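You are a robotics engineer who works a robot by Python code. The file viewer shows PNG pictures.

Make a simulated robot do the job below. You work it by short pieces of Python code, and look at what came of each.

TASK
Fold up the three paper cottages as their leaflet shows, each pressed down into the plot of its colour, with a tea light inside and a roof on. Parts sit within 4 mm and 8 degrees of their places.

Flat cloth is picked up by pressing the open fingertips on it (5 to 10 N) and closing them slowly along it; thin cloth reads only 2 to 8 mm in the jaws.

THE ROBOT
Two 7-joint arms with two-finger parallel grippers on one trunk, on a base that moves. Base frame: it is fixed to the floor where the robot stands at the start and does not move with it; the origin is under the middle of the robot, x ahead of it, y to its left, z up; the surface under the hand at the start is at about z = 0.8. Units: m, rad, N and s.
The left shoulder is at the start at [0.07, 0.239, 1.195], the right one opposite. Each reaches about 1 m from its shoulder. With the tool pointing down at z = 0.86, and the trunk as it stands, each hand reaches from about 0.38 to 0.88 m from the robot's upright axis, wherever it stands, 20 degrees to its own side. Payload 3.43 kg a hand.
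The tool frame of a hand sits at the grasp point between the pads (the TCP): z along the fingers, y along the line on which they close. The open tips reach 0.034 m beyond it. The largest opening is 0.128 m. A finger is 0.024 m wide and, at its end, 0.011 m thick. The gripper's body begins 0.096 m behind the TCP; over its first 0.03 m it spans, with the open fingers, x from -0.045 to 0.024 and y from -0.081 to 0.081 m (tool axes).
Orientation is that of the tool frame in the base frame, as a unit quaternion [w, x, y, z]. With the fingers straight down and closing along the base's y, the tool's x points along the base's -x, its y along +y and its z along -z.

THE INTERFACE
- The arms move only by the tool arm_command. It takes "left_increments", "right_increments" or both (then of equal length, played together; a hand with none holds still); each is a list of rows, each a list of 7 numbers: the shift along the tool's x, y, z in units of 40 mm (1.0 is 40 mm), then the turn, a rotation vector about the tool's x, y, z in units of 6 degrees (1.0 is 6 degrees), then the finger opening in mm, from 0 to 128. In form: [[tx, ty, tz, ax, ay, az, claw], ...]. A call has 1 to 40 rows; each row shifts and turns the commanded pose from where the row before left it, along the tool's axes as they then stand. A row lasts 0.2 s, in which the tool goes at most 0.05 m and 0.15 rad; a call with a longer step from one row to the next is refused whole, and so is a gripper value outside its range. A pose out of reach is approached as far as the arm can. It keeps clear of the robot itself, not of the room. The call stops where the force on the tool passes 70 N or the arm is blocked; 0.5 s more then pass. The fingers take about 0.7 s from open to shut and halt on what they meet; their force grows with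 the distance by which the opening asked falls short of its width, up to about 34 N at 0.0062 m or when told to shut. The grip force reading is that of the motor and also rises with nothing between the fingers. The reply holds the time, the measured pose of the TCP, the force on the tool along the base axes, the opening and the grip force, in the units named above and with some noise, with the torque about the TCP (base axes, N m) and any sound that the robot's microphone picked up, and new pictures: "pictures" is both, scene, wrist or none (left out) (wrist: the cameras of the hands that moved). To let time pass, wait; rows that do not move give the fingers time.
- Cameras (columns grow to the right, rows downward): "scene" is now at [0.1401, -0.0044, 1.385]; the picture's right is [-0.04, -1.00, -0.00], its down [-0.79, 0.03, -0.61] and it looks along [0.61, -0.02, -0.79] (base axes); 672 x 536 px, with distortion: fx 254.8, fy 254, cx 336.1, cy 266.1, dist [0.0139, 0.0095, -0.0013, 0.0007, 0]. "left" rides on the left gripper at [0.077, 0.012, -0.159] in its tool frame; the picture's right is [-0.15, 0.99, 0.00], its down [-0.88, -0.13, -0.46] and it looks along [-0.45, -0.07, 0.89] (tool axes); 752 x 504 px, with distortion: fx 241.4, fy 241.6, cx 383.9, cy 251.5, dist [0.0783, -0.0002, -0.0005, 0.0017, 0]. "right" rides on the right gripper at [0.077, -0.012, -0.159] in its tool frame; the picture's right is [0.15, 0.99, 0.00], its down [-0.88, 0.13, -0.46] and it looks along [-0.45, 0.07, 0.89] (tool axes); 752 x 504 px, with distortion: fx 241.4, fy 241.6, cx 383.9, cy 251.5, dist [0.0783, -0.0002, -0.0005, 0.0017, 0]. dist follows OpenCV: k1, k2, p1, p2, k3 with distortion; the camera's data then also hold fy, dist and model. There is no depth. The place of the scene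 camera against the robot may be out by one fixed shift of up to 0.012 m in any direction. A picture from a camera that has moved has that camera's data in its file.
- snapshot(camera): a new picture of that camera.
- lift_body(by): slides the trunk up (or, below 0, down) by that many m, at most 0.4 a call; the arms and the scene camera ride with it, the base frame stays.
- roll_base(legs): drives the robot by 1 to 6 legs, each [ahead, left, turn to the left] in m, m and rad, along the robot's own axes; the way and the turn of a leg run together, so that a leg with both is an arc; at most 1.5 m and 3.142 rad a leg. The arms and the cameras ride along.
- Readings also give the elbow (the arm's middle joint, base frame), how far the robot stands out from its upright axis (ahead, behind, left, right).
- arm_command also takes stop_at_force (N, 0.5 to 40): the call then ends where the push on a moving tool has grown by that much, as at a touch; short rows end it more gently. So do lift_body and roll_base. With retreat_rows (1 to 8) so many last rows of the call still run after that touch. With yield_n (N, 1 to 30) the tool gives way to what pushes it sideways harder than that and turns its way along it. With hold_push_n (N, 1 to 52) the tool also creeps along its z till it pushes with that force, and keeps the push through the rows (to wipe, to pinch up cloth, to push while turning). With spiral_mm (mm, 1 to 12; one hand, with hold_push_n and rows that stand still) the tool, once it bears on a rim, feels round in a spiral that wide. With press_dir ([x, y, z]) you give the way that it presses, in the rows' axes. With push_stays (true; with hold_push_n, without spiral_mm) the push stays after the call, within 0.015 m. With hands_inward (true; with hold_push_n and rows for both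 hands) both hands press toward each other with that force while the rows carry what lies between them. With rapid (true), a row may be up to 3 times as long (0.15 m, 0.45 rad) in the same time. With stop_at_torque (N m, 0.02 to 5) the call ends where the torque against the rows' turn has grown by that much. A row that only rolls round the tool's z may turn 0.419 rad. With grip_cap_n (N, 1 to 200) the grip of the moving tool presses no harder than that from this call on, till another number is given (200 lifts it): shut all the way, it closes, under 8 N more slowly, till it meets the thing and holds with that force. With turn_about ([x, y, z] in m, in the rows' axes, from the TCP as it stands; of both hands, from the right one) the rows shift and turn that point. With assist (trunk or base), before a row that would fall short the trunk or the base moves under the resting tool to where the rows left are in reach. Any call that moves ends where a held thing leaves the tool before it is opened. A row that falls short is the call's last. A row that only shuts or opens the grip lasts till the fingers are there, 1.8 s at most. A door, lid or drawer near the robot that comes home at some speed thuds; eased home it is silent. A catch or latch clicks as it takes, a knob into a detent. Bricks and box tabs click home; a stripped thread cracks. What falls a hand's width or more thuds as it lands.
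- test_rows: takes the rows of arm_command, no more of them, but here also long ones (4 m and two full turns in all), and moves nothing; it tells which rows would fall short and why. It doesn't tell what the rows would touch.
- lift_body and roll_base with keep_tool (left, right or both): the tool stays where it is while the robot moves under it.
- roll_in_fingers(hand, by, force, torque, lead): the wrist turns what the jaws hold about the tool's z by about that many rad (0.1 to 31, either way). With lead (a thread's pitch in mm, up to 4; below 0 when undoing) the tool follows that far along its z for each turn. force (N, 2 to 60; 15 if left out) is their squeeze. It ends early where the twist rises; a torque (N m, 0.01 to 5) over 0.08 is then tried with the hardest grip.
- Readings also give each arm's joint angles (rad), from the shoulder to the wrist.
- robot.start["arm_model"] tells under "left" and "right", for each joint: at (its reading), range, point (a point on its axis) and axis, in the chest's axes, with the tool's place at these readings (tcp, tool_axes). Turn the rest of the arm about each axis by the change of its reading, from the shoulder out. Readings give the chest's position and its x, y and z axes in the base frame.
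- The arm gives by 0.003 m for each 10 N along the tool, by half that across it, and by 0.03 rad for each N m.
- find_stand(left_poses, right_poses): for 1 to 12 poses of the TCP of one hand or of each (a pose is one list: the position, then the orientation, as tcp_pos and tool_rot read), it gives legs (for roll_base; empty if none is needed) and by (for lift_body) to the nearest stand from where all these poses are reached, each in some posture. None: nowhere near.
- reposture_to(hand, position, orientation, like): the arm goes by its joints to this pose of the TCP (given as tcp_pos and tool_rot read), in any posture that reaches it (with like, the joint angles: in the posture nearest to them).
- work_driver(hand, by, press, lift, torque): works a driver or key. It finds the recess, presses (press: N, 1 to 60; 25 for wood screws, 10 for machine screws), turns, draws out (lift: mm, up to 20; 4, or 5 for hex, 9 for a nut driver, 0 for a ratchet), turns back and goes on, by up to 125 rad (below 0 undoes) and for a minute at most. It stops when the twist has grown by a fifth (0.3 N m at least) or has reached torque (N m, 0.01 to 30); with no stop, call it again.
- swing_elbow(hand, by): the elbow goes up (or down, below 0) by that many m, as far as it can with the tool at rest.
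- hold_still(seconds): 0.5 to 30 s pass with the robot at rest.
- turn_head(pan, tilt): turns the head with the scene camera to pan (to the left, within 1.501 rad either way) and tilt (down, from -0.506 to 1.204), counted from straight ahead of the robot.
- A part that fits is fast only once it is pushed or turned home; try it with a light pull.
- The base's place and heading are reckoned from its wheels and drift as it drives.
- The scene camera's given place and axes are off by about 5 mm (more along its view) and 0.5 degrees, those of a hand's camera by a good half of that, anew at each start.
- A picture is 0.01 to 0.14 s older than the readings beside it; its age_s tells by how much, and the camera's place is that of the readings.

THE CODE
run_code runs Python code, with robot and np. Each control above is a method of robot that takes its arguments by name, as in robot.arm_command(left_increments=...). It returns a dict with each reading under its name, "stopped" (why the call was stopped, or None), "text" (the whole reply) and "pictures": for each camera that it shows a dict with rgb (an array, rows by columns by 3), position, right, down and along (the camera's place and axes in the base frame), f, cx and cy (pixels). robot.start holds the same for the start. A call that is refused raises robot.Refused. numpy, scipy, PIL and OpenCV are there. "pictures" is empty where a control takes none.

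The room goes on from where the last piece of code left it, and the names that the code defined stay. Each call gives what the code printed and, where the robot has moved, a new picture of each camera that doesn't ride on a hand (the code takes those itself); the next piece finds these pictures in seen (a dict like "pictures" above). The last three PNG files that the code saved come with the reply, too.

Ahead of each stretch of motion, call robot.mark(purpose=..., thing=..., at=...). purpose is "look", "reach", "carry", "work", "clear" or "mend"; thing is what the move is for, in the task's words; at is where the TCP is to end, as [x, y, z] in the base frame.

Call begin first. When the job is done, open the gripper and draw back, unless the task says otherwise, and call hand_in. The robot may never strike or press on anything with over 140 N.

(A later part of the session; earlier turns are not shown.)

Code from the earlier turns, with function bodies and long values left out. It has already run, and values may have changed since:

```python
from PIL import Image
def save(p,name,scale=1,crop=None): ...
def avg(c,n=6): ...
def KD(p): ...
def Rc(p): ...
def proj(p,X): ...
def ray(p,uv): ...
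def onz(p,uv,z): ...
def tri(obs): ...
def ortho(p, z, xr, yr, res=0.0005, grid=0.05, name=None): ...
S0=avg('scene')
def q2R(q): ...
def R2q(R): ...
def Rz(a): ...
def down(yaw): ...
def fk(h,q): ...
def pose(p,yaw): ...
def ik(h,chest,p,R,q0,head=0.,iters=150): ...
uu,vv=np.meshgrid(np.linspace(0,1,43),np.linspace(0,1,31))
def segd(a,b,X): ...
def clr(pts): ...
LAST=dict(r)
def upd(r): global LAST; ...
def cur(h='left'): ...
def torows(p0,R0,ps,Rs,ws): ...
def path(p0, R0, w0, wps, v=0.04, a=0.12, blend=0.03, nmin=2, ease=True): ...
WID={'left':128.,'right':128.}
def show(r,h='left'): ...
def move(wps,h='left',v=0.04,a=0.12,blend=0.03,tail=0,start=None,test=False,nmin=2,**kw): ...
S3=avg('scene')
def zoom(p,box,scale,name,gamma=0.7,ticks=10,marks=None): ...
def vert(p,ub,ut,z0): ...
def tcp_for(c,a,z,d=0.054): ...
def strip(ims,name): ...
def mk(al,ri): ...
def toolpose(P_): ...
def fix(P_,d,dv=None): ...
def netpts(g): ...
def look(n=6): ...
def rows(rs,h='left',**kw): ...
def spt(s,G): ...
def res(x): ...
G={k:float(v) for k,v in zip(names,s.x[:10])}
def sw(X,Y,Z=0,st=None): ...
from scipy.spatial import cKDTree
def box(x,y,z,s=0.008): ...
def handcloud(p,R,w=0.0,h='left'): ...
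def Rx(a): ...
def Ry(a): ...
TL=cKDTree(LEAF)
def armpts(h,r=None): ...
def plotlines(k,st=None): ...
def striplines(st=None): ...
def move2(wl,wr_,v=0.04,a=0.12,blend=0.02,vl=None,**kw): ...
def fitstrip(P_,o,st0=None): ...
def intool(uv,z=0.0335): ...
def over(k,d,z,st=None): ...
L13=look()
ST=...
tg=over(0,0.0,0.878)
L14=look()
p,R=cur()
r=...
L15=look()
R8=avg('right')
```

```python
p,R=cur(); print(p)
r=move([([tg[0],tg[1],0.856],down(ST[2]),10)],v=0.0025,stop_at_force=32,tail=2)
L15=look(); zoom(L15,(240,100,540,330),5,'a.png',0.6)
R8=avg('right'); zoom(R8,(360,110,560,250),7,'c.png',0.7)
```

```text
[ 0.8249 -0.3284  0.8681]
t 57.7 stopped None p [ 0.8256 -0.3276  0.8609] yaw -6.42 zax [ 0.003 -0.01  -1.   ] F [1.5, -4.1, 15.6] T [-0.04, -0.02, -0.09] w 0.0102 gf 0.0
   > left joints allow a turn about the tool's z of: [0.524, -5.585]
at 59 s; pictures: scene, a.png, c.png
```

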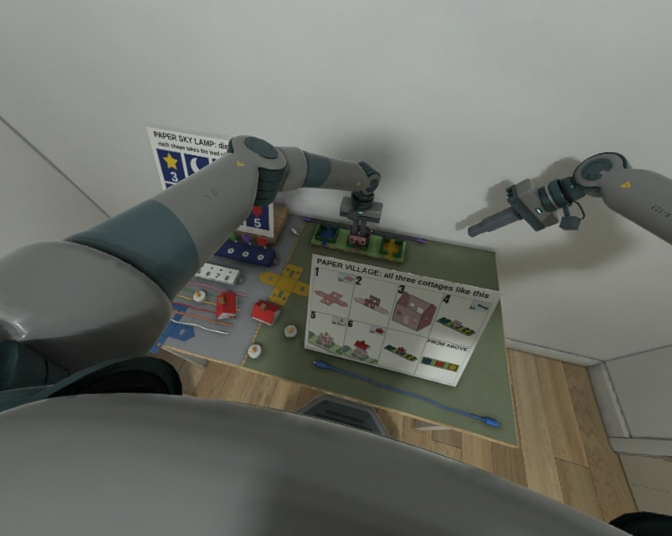

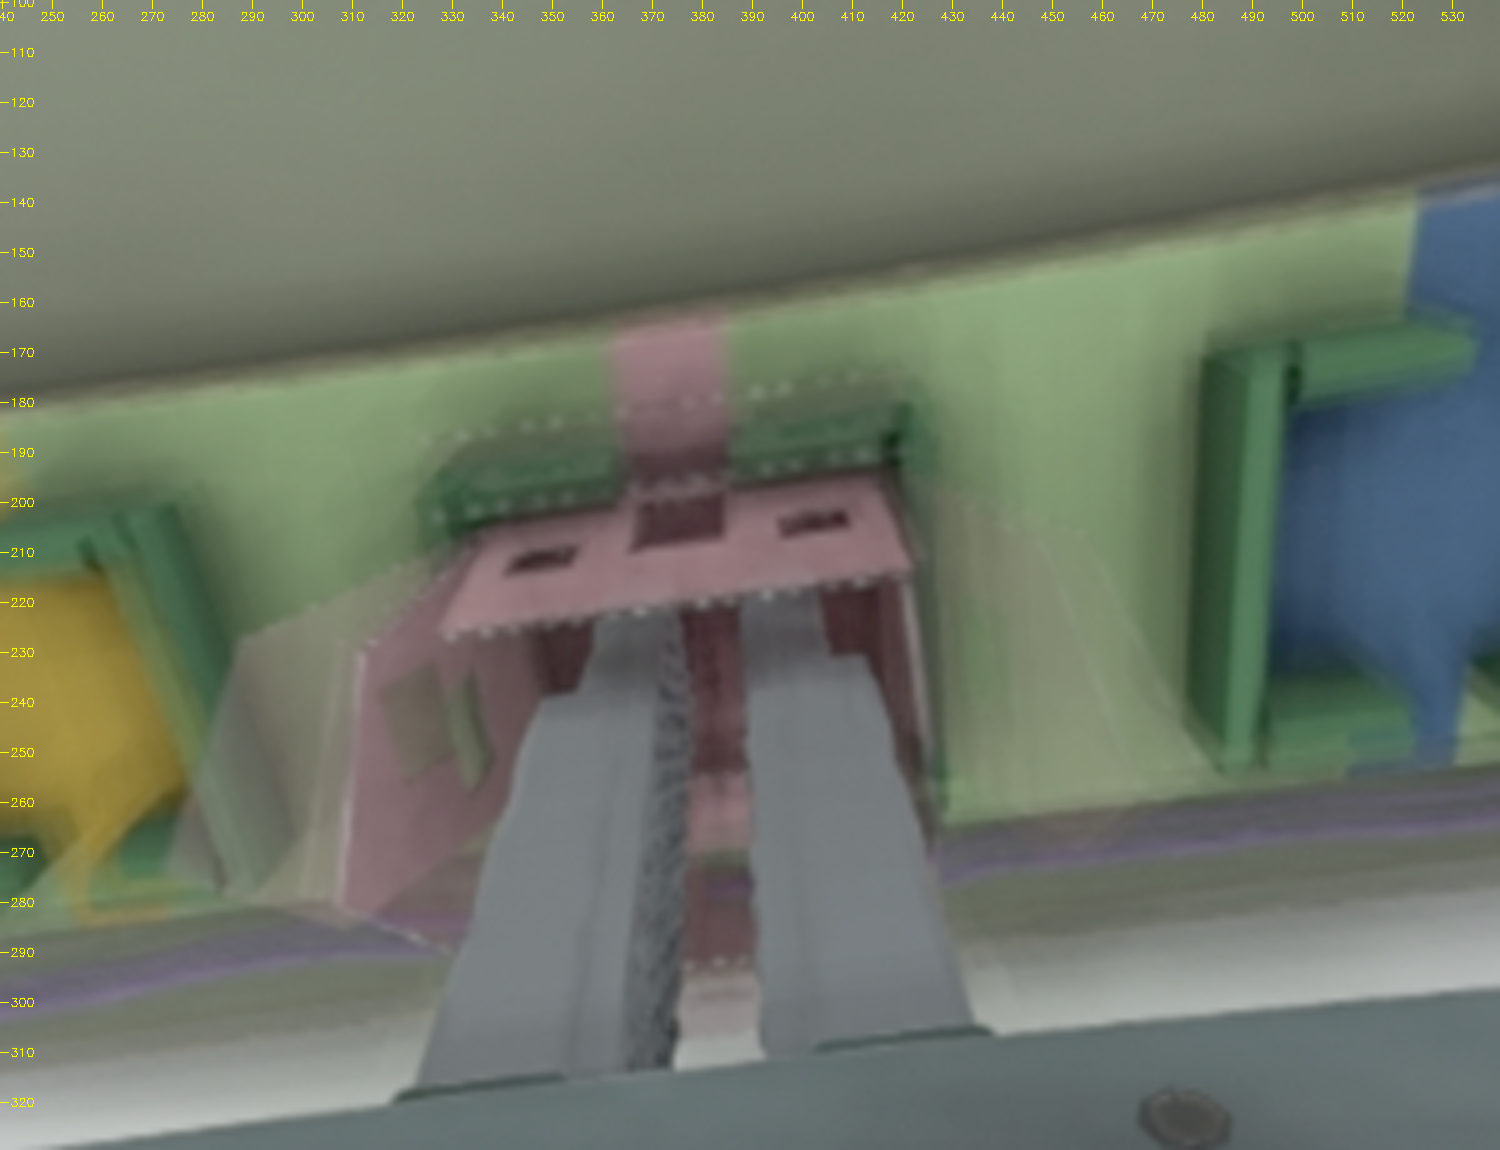

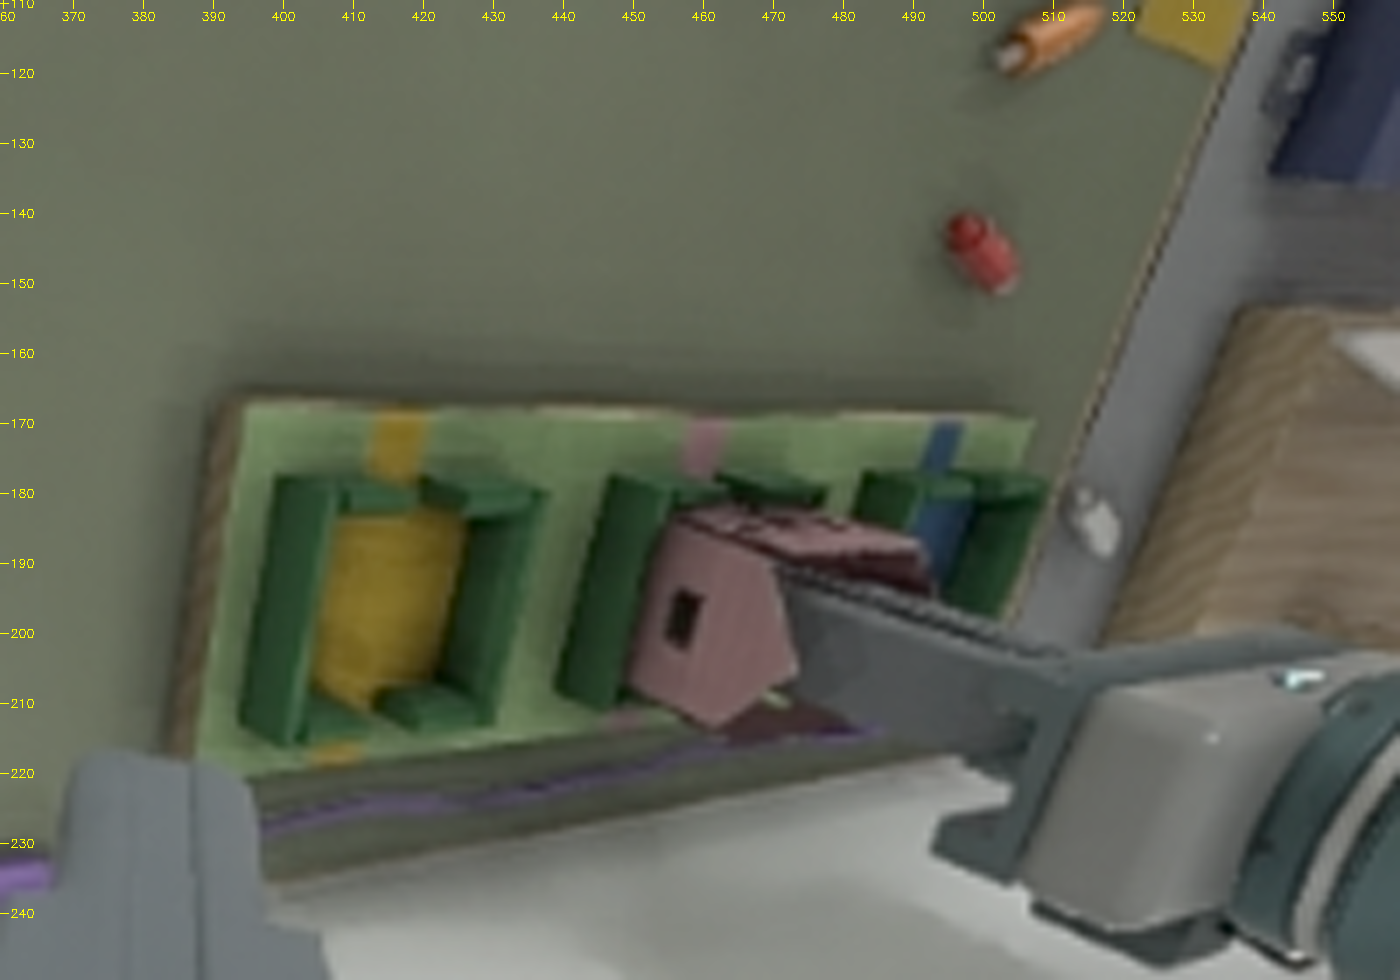

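```python
look(2); p,R=cur(); print(p)
r=rows([[0,0,0.0025/0.04,0,0,0,10]]*5+[[0,0,0,0,0,0,10]]*3,stop_at_force=25)
L16=look(); print(cur()[0]); zoom(L16,(240,100,540,330),5,'a.png',0.6)
R8=avg('right'); zoom(R8,(360,110,560,250),7,'c.png',0.7)
```

```text
[ 0.825  -0.3253  0.8539]
t 60.8 stopped None p [ 0.8248 -0.3266  0.8479] yaw -6.07 zax [-0.002 -0.004 -1.   ] F [-2.2, 2.7, 13.3] T [0.14, 0.02, 0.0] w 0.0101 gf 0.0
   > left joints allow a turn about the tool's z of: [0.524, -5.585]
[ 0.8244 -0.3262  0.8478]
at 61 s; pictures: scene, a.png, c.png
```

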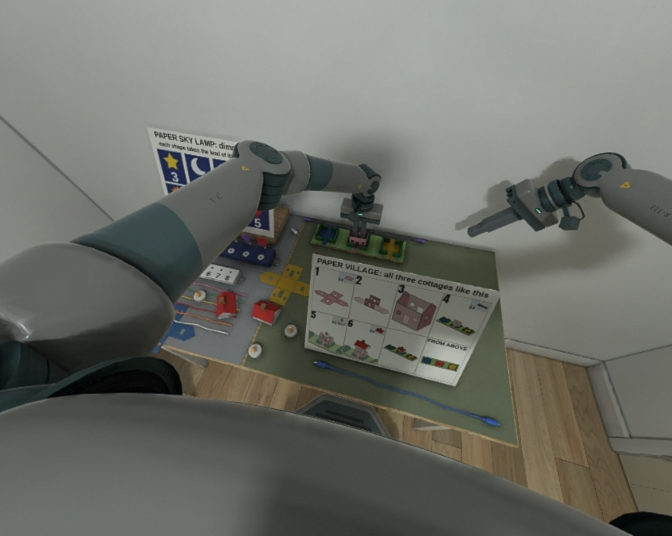

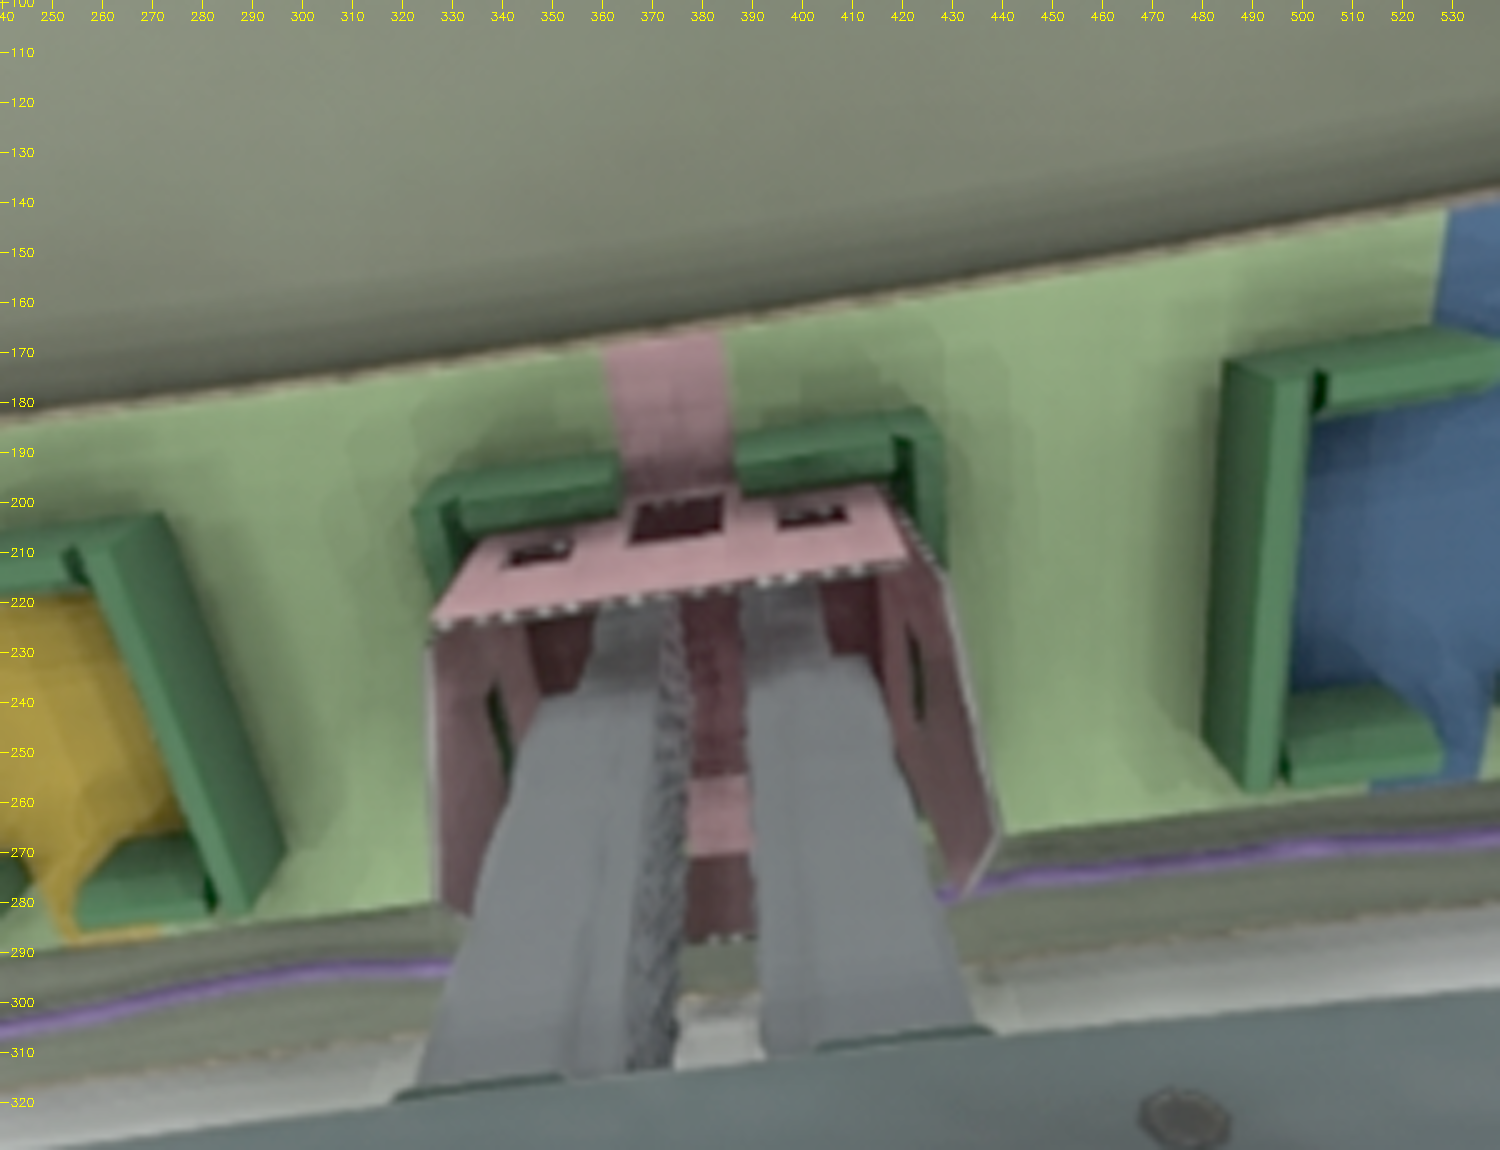

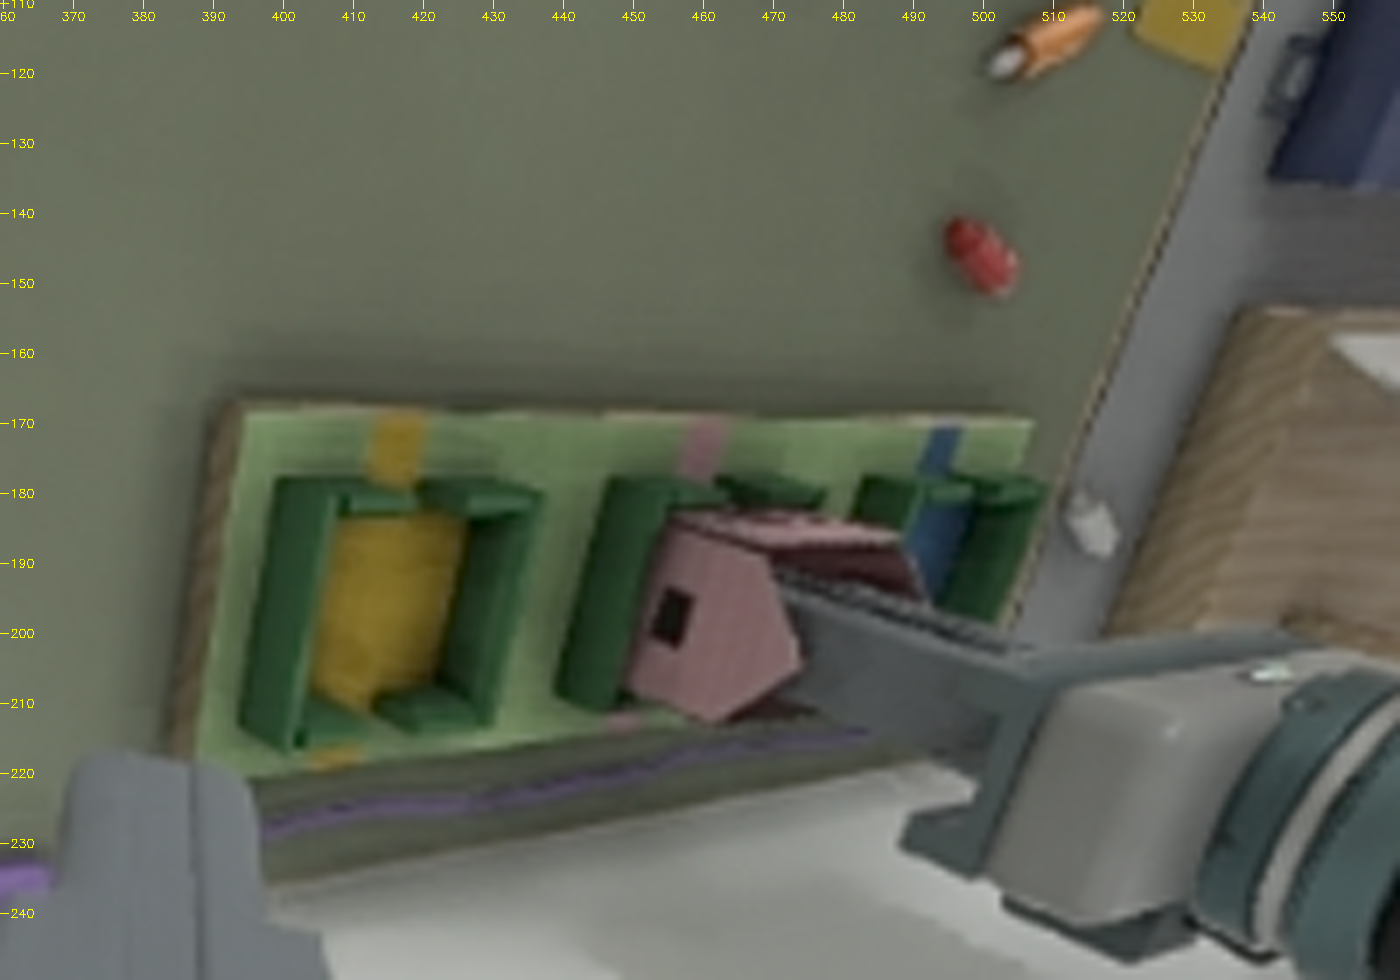

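```python
p,R=cur()
robot.mark(purpose="clear",thing="pink paper cottage",at=[0.79,-0.30,0.955])
r=move([([p[0],p[1],0.94],down(ST[2]),10),([0.795,-0.30,0.958],down(ST[2]),10)],v=0.03,blend=0.012)
L17=look(); zoom(L17,(220,150,500,320),6,'a.png',0.6)
R9=avg('right'); zoom(R9,(420,160,520,230),12,'c.png',0.7)
```

```text
t 62.8 stopped None p [ 0.7934 -0.2993  0.9547] yaw -6.54 zax [-0.002 -0.004 -1.   ] F [0.0, -0.3, -0.4] T [-0.02, -0.01, 0.0] w 0.0101 gf 0.1
   > left joints allow a turn about the tool's z of: [0.698, -5.411]
at 63 s; pictures: scene, a.png, c.png
```

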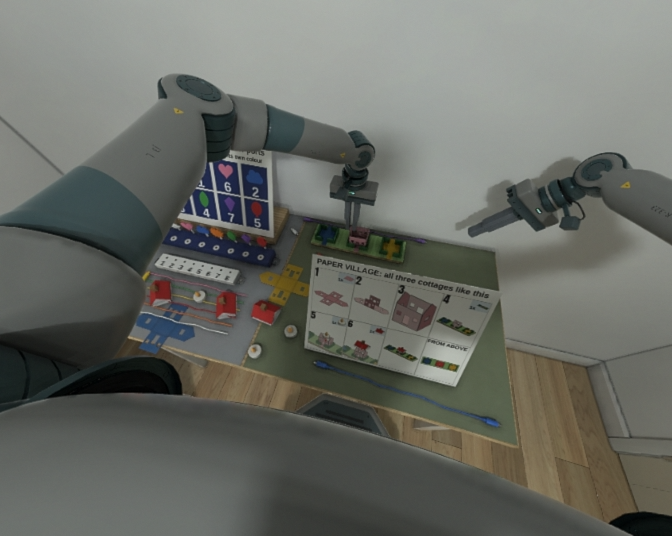

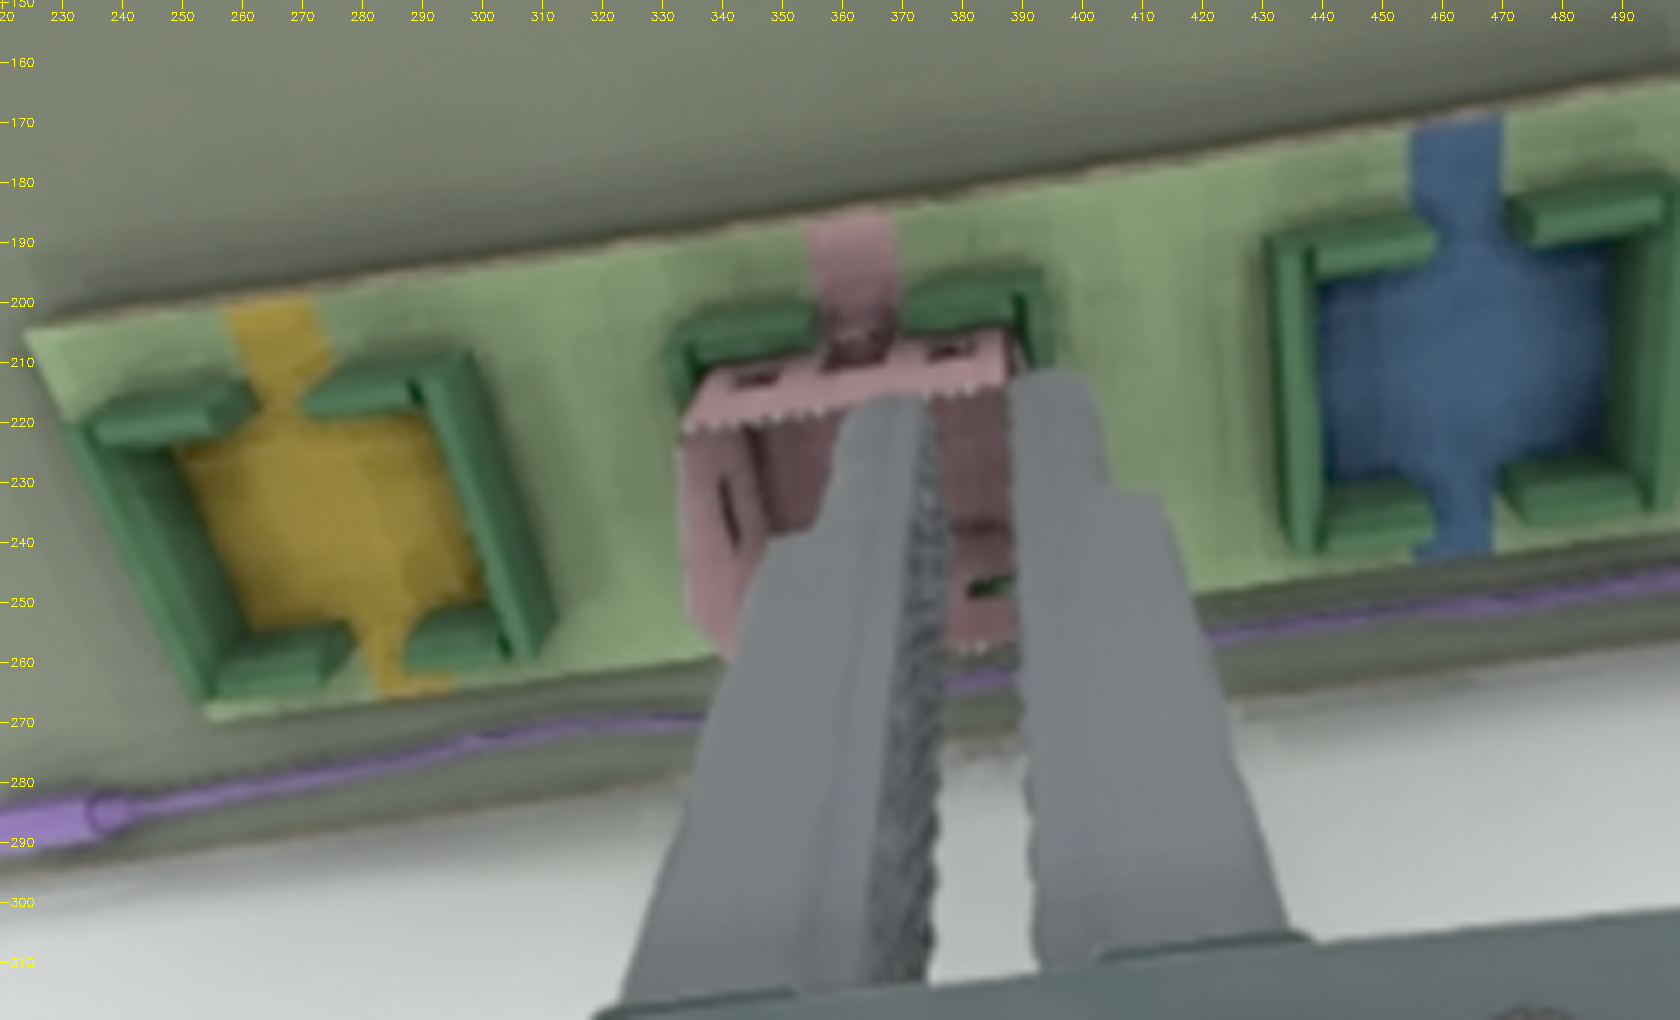

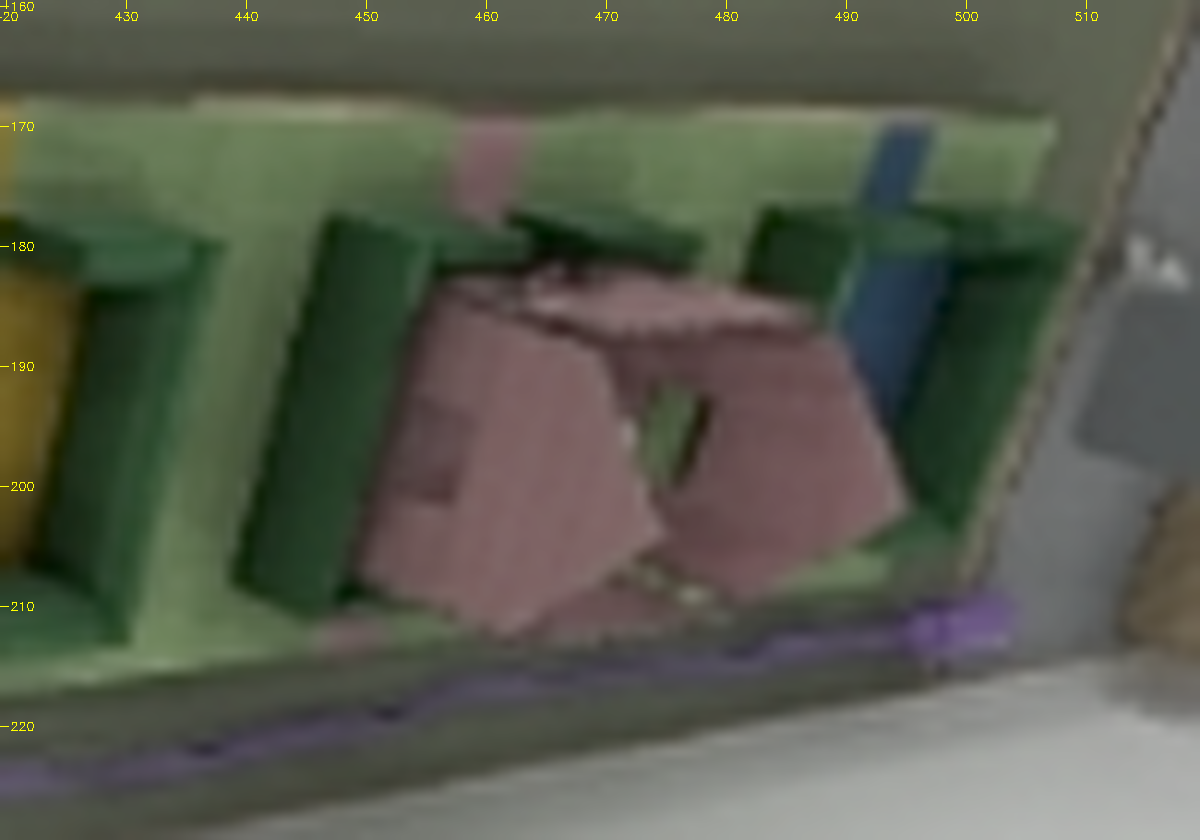

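```python
def cotlines(k,st=None):
    y=k*G['P']; a,b,h,t=0.0240,0.030,0.0532,0.0745; L=[]
    for s in (-1,1):
        L.append([sw(s*a,y-0.029,0.001,st),sw(s*a,y-0.029,h,st),sw(s*a,y+0.029,h,st),sw(s*a,y+0.029,0.001,st)])
        L.append([sw(-0.0234,y+s*b,0.001,st),sw(-0.0234,y+s*b,h,st),sw(0,y+s*b,t,st),sw(0.0234,y+s*b,h,st),sw(0.0234,y+s*b,0.001,st)])
    return L
zoom(L16,(300,160,460,310),8,'a.png',0.6,marks=cotlines(0)+plotlines(0)[:1])
for nm,w in {'press':[(over(-1,0,0.97),down(ST[2]),10),(over(-1,0,0.846),down(ST[2]),10)],'dip':[([0.74,-0.524,0.92],down(ST[2]),10),([0.74,-0.535,0.836],down(ST[2]),10)],
   'light':[([0.6,-0.1,0.97],down(0),10),([0.385,-0.075,0.96],down(0),10),([0.385,-0.075,0.85],down(0),10)]}.items():
    print(nm); move(w,test=True)
print(LAST['chest position'],LAST['trunk travel left (down, up)'])
```

```text
press
9 every row is in reach
dip
10 every row is in reach
light
18 left hand would fall short: row 13, 14 (row 13: joint 4 at its end (1 is at the shoulder); short by 0.017 m and 0.0 rad; another posture of the arm reaches the last pose; with assist the robot looks for a place from which the rows are in reach)
[0.0963, -0.3484, 1.3647] [-0.845, 0.095]
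at 63 s; pictures: scene, a.png
```

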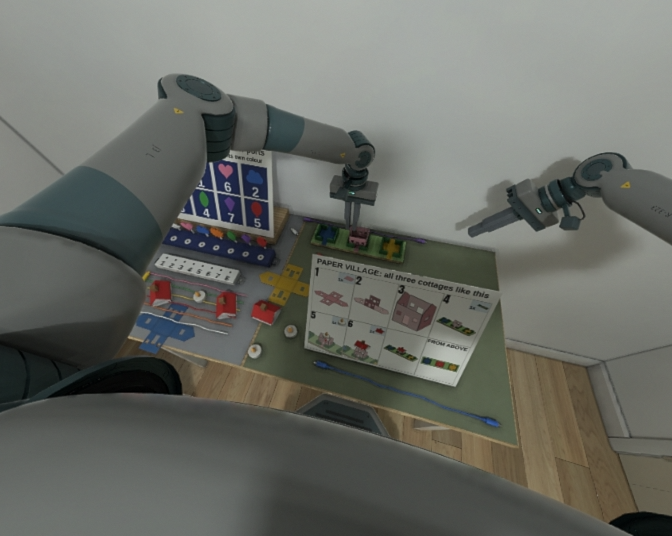

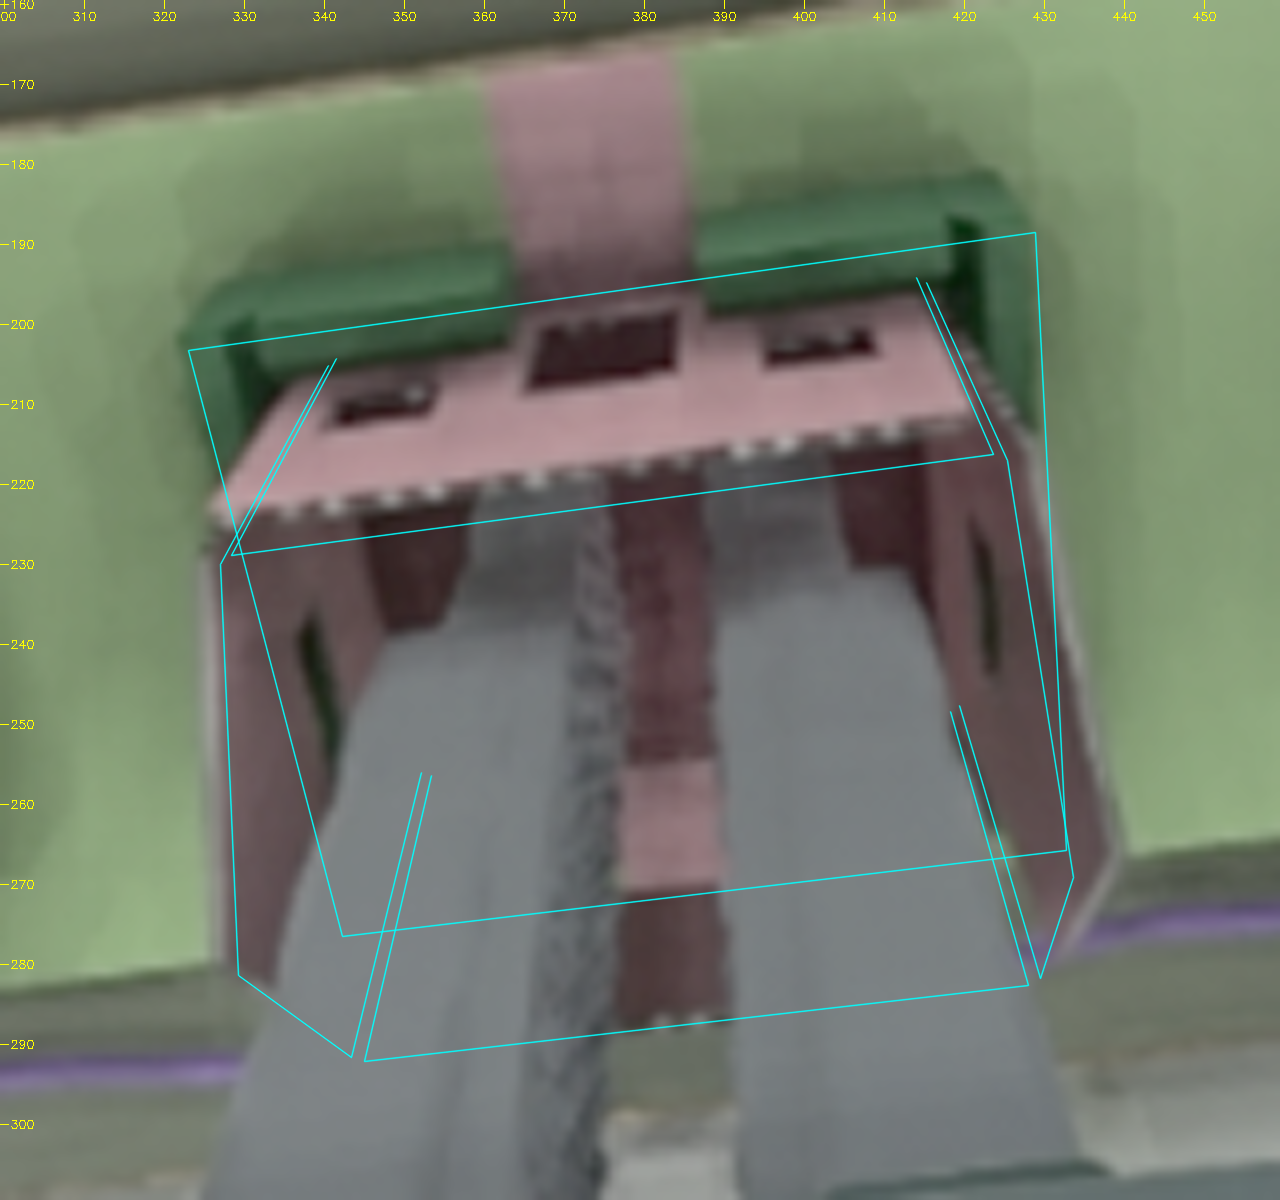

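```python
PT=[tri([(S0,[336,102]),(S3,[273,149])]),tri([(S0,[333.5,213]),(S3,[273.5,238])]),tri([(S0,[180,97]),(S3,[147.5,127])])]; print(PT)
a,b,c=[x[0] for x in PT]
POST=(a+vv[...,None]*(b-a)+uu[...,None]*(c-a)).reshape(-1,3); TP=cKDTree(POST)
def check(wps,h='left',v=0.04,a=0.12,blend=0.03):
    p0,R0=cur(h); ps,Rs,ws=path(p0,R0,WID[h],wps,v/2,a/2,blend); q=LAST[h+'_joint angles']; o=[]
    oh='right' if h=='left' else 'left'; CO=cKDTree(handcloud(*cur(oh),WID[oh]/1000,oh))
    for p,R,w in zip(ps,Rs,ws):
        C=handcloud(p,R,w/1000,h); q,e,pts=ik(h,np.array(LAST['chest position']),p,R,q,LAST['robot x, y, heading'][2])
        o.append([TL.query(C)[0].min(),TP.query(C)[0].min(),(0.942+0.09*C[:,1]-C[:,0]).min(),CO.query(C)[0].min(),clr(pts),segd(pts[3],pts[5],POST)])
    print('min clearance: leaflet, poster, wall, other hand, arm axis-leaflet, arm axis-poster',np.min(o,0).round(3),'ik err',round(e,4),'q',q.round(2))
    move(wps,h,v,a,blend,test=True)
wps=[([0.72,-0.17,0.955],down(-8),50),([0.58,-0.10,0.93],down(-10.4),70),([0.565,-0.098,0.875],down(-10.4),70)]
check(wps)
robot.mark(purpose="reach",thing="yellow paper cottage",at=[0.563,-0.098,0.834])
r=move(wps)
L18=look(); save(L18,'l.png',2); ortho(L18,0.801,(0.44,0.72),(-0.26,0.08),0.00025,0.02,'b.png');
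```

```text
[(array([ 0.9157, -0.0348,  1.1   ]), [0.0028, 0.0028]), (array([ 0.7818, -0.0199,  0.8309]), [0.0002, 0.0002]), (array([0.9557, 0.3928, 1.1027]), [0.0001, 0.0001])]
min clearance: leaflet, poster, wall, other hand, arm axis-leaflet, arm axis-poster [0.033 0.123 0.074 0.258 0.137 0.257] ik err 0.0001 q [ 1.46  0.86 -2.24  2.05 -2.04  0.97 -1.87]
12 every row is in reach
t 66.6 stopped None p [ 0.5648 -0.0999  0.8726] yaw -10.44 zax [-0.    -0.002 -1.   ] F [-0.2, 0.2, 0.3] T [-0.02, 0.01, 0.0] w 0.0702 gf 0.1
   > left joints allow a turn about the tool's z of: [1.222, -5.236]
at 67 s; pictures: scene, l.png, b.png
```

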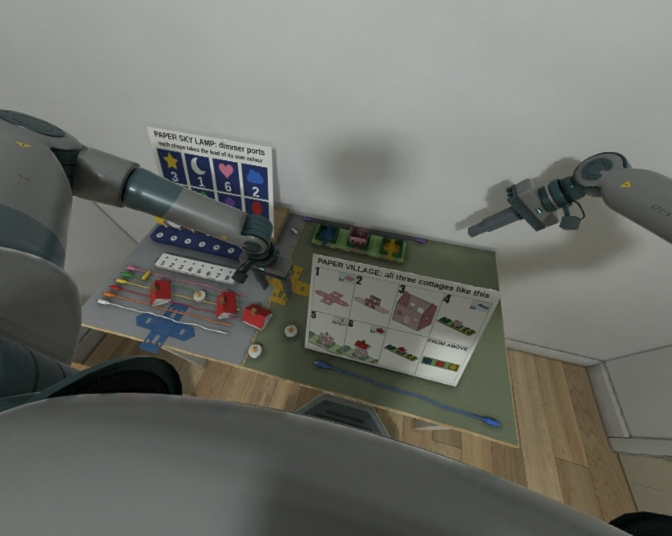

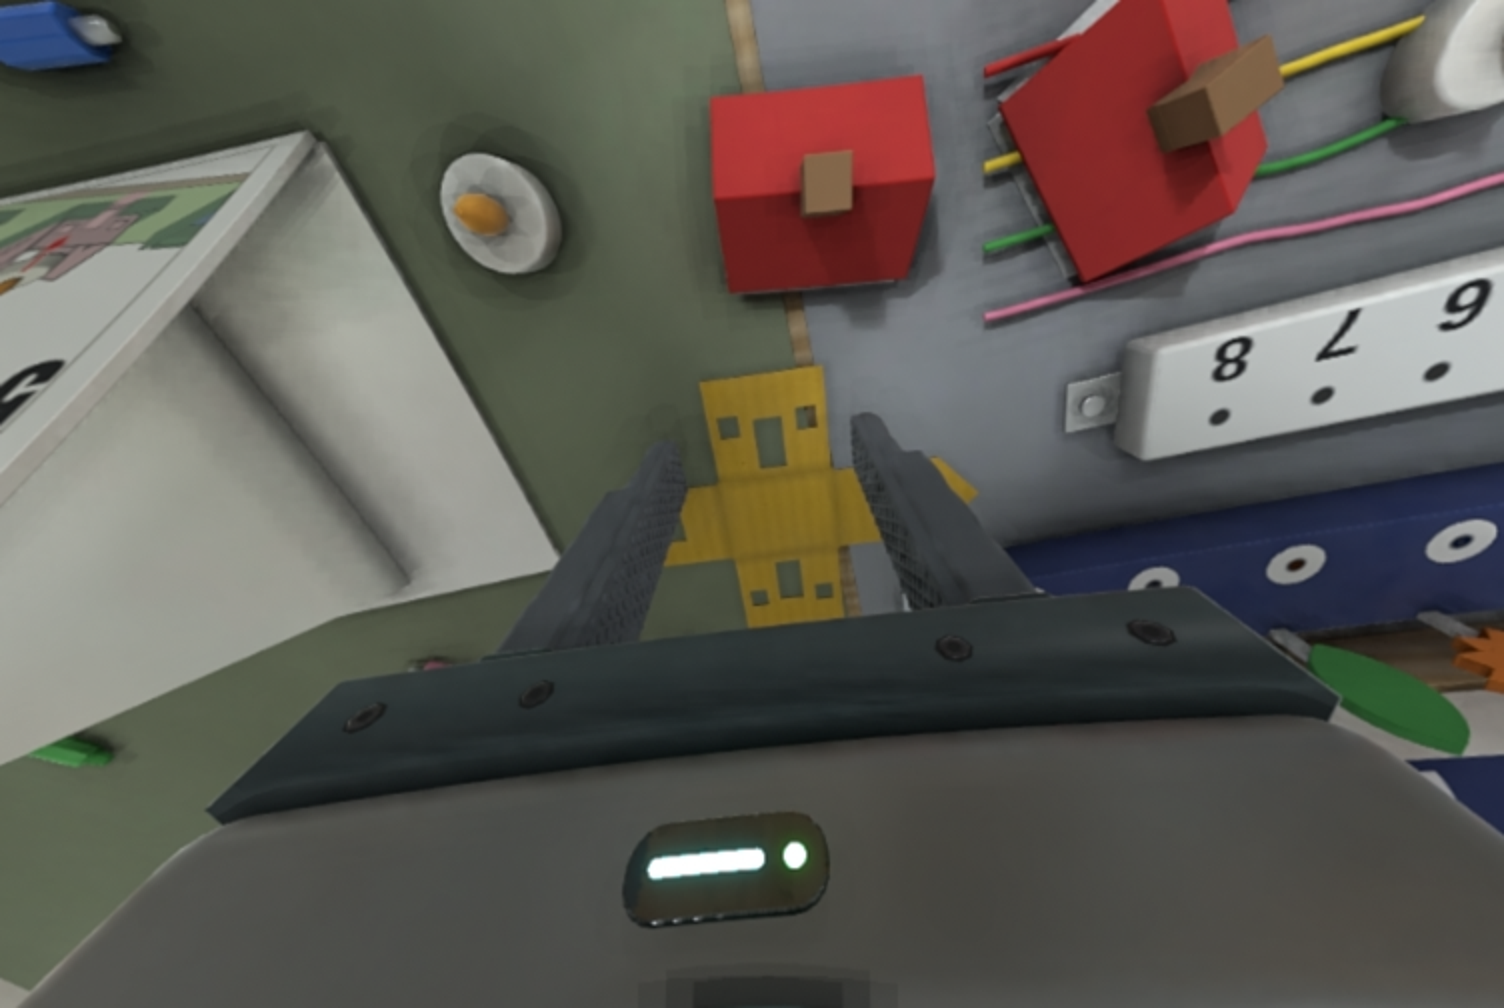

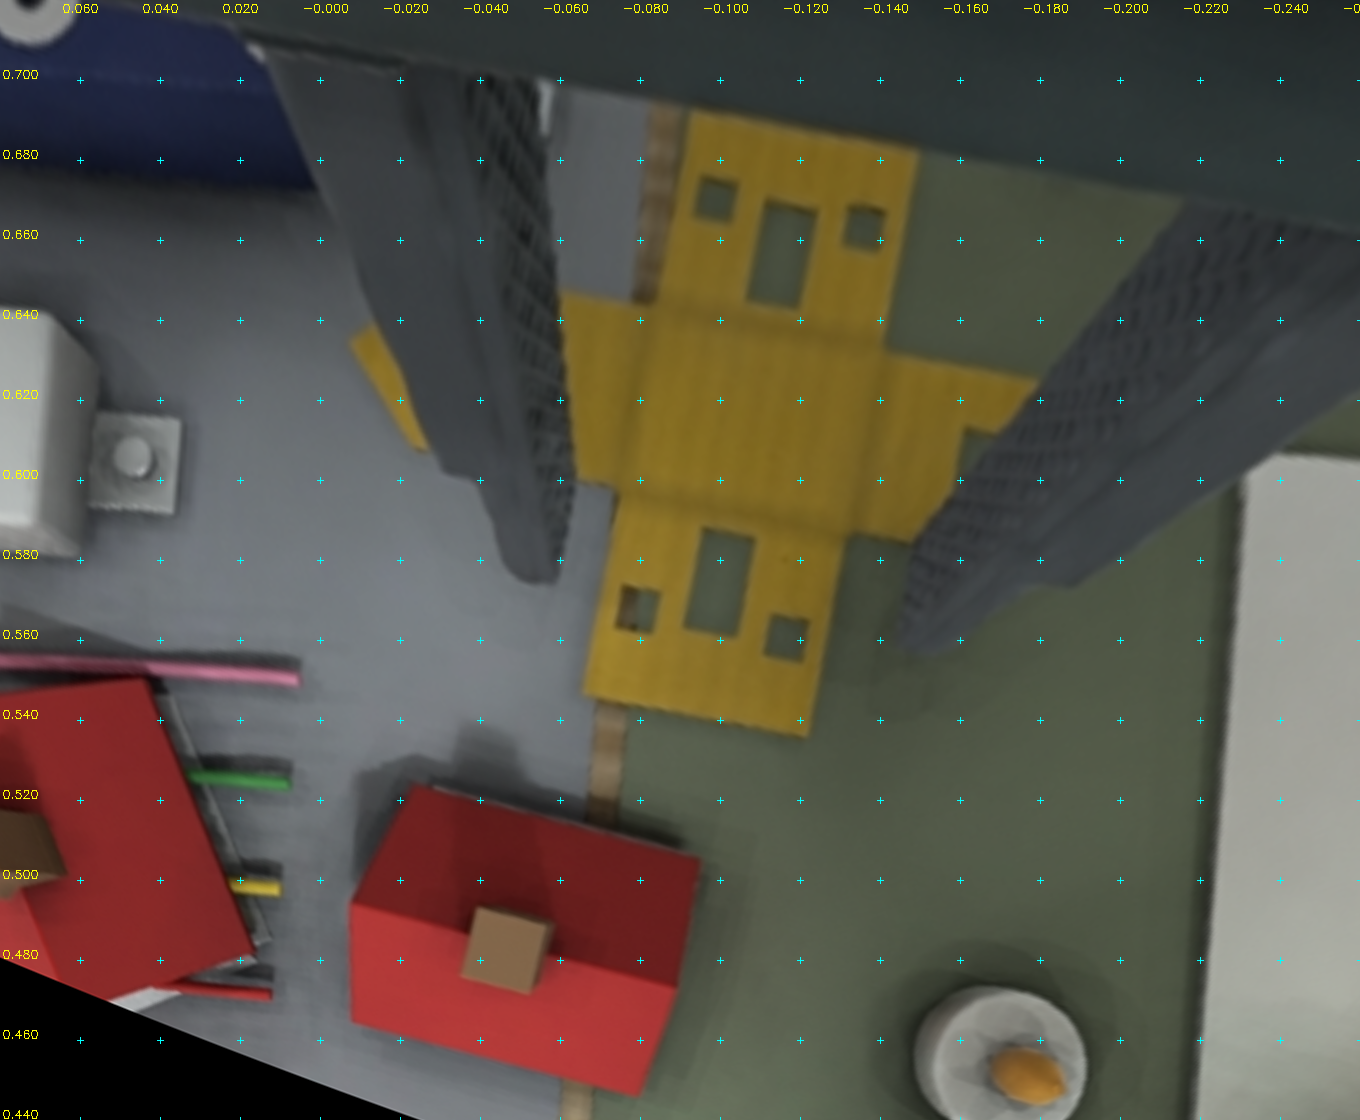

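```python
S5=avg('scene')
a=ortho(S3,0.801,(0.30,0.76),(-0.28,0.42),0.0008,0.05); b=ortho(S5,0.801,(0.30,0.76),(-0.28,0.42),0.0008,0.05)
Image.fromarray(np.hstack([a,b])).save('a.png')
zoom(L18,(330,170,500,320),8,'b.png',0.7)
print(r['text'])
```

```text
t: 66.6
left_tcp_pos: [0.5648, -0.0999, 0.8726]
left_tool_rot: [0.0, 0.091, 0.996, -0.001]
left_ft_force: [-0.2, 0.2, 0.3]
left_torque: [-0.02, 0.01, 0.0]
left_width: 0.0702
left_finger_force: 0.1
left_joint angles: [1.438, 0.876, -2.194, 2.058, -2.047, 0.995, -1.881]
left_elbow: [0.4992, 0.171, 1.3049]
right_tcp_pos: [0.7579, -0.6584, 1.0178]
right_tool_rot: [0.02, 0.061, 0.952, 0.298]
right_ft_force: [-0.2, 0.1, 0.1]
right_torque: [0.02, -0.03, 0.02]
right_width: 0.0
right_finger_force: 26.0
right_joint angles: [1.229, 0.791, -1.381, 1.318, -1.234, 1.164, -2.738]
right_elbow: [0.4193, -0.897, 1.2625]
left joints allow a turn about the tool's z of: [1.222, -5.236]
trunk travel left (down, up): [-0.845, 0.095]
robot x, y, heading: [0.0918, -0.3469, -0.09]
stands out: [0.741, 0.299, 0.635, 0.598]
chest position: [0.0959, -0.3476, 1.3631]
chest axes: [[0.9959, -0.0902, -0.0041], [0.0902, 0.9959, 0.0001], [0.0041, -0.0004, 1.0]]
head pan, tilt: [0.25, 0.981]
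at 67 s; pictures: a.png, b.png
```

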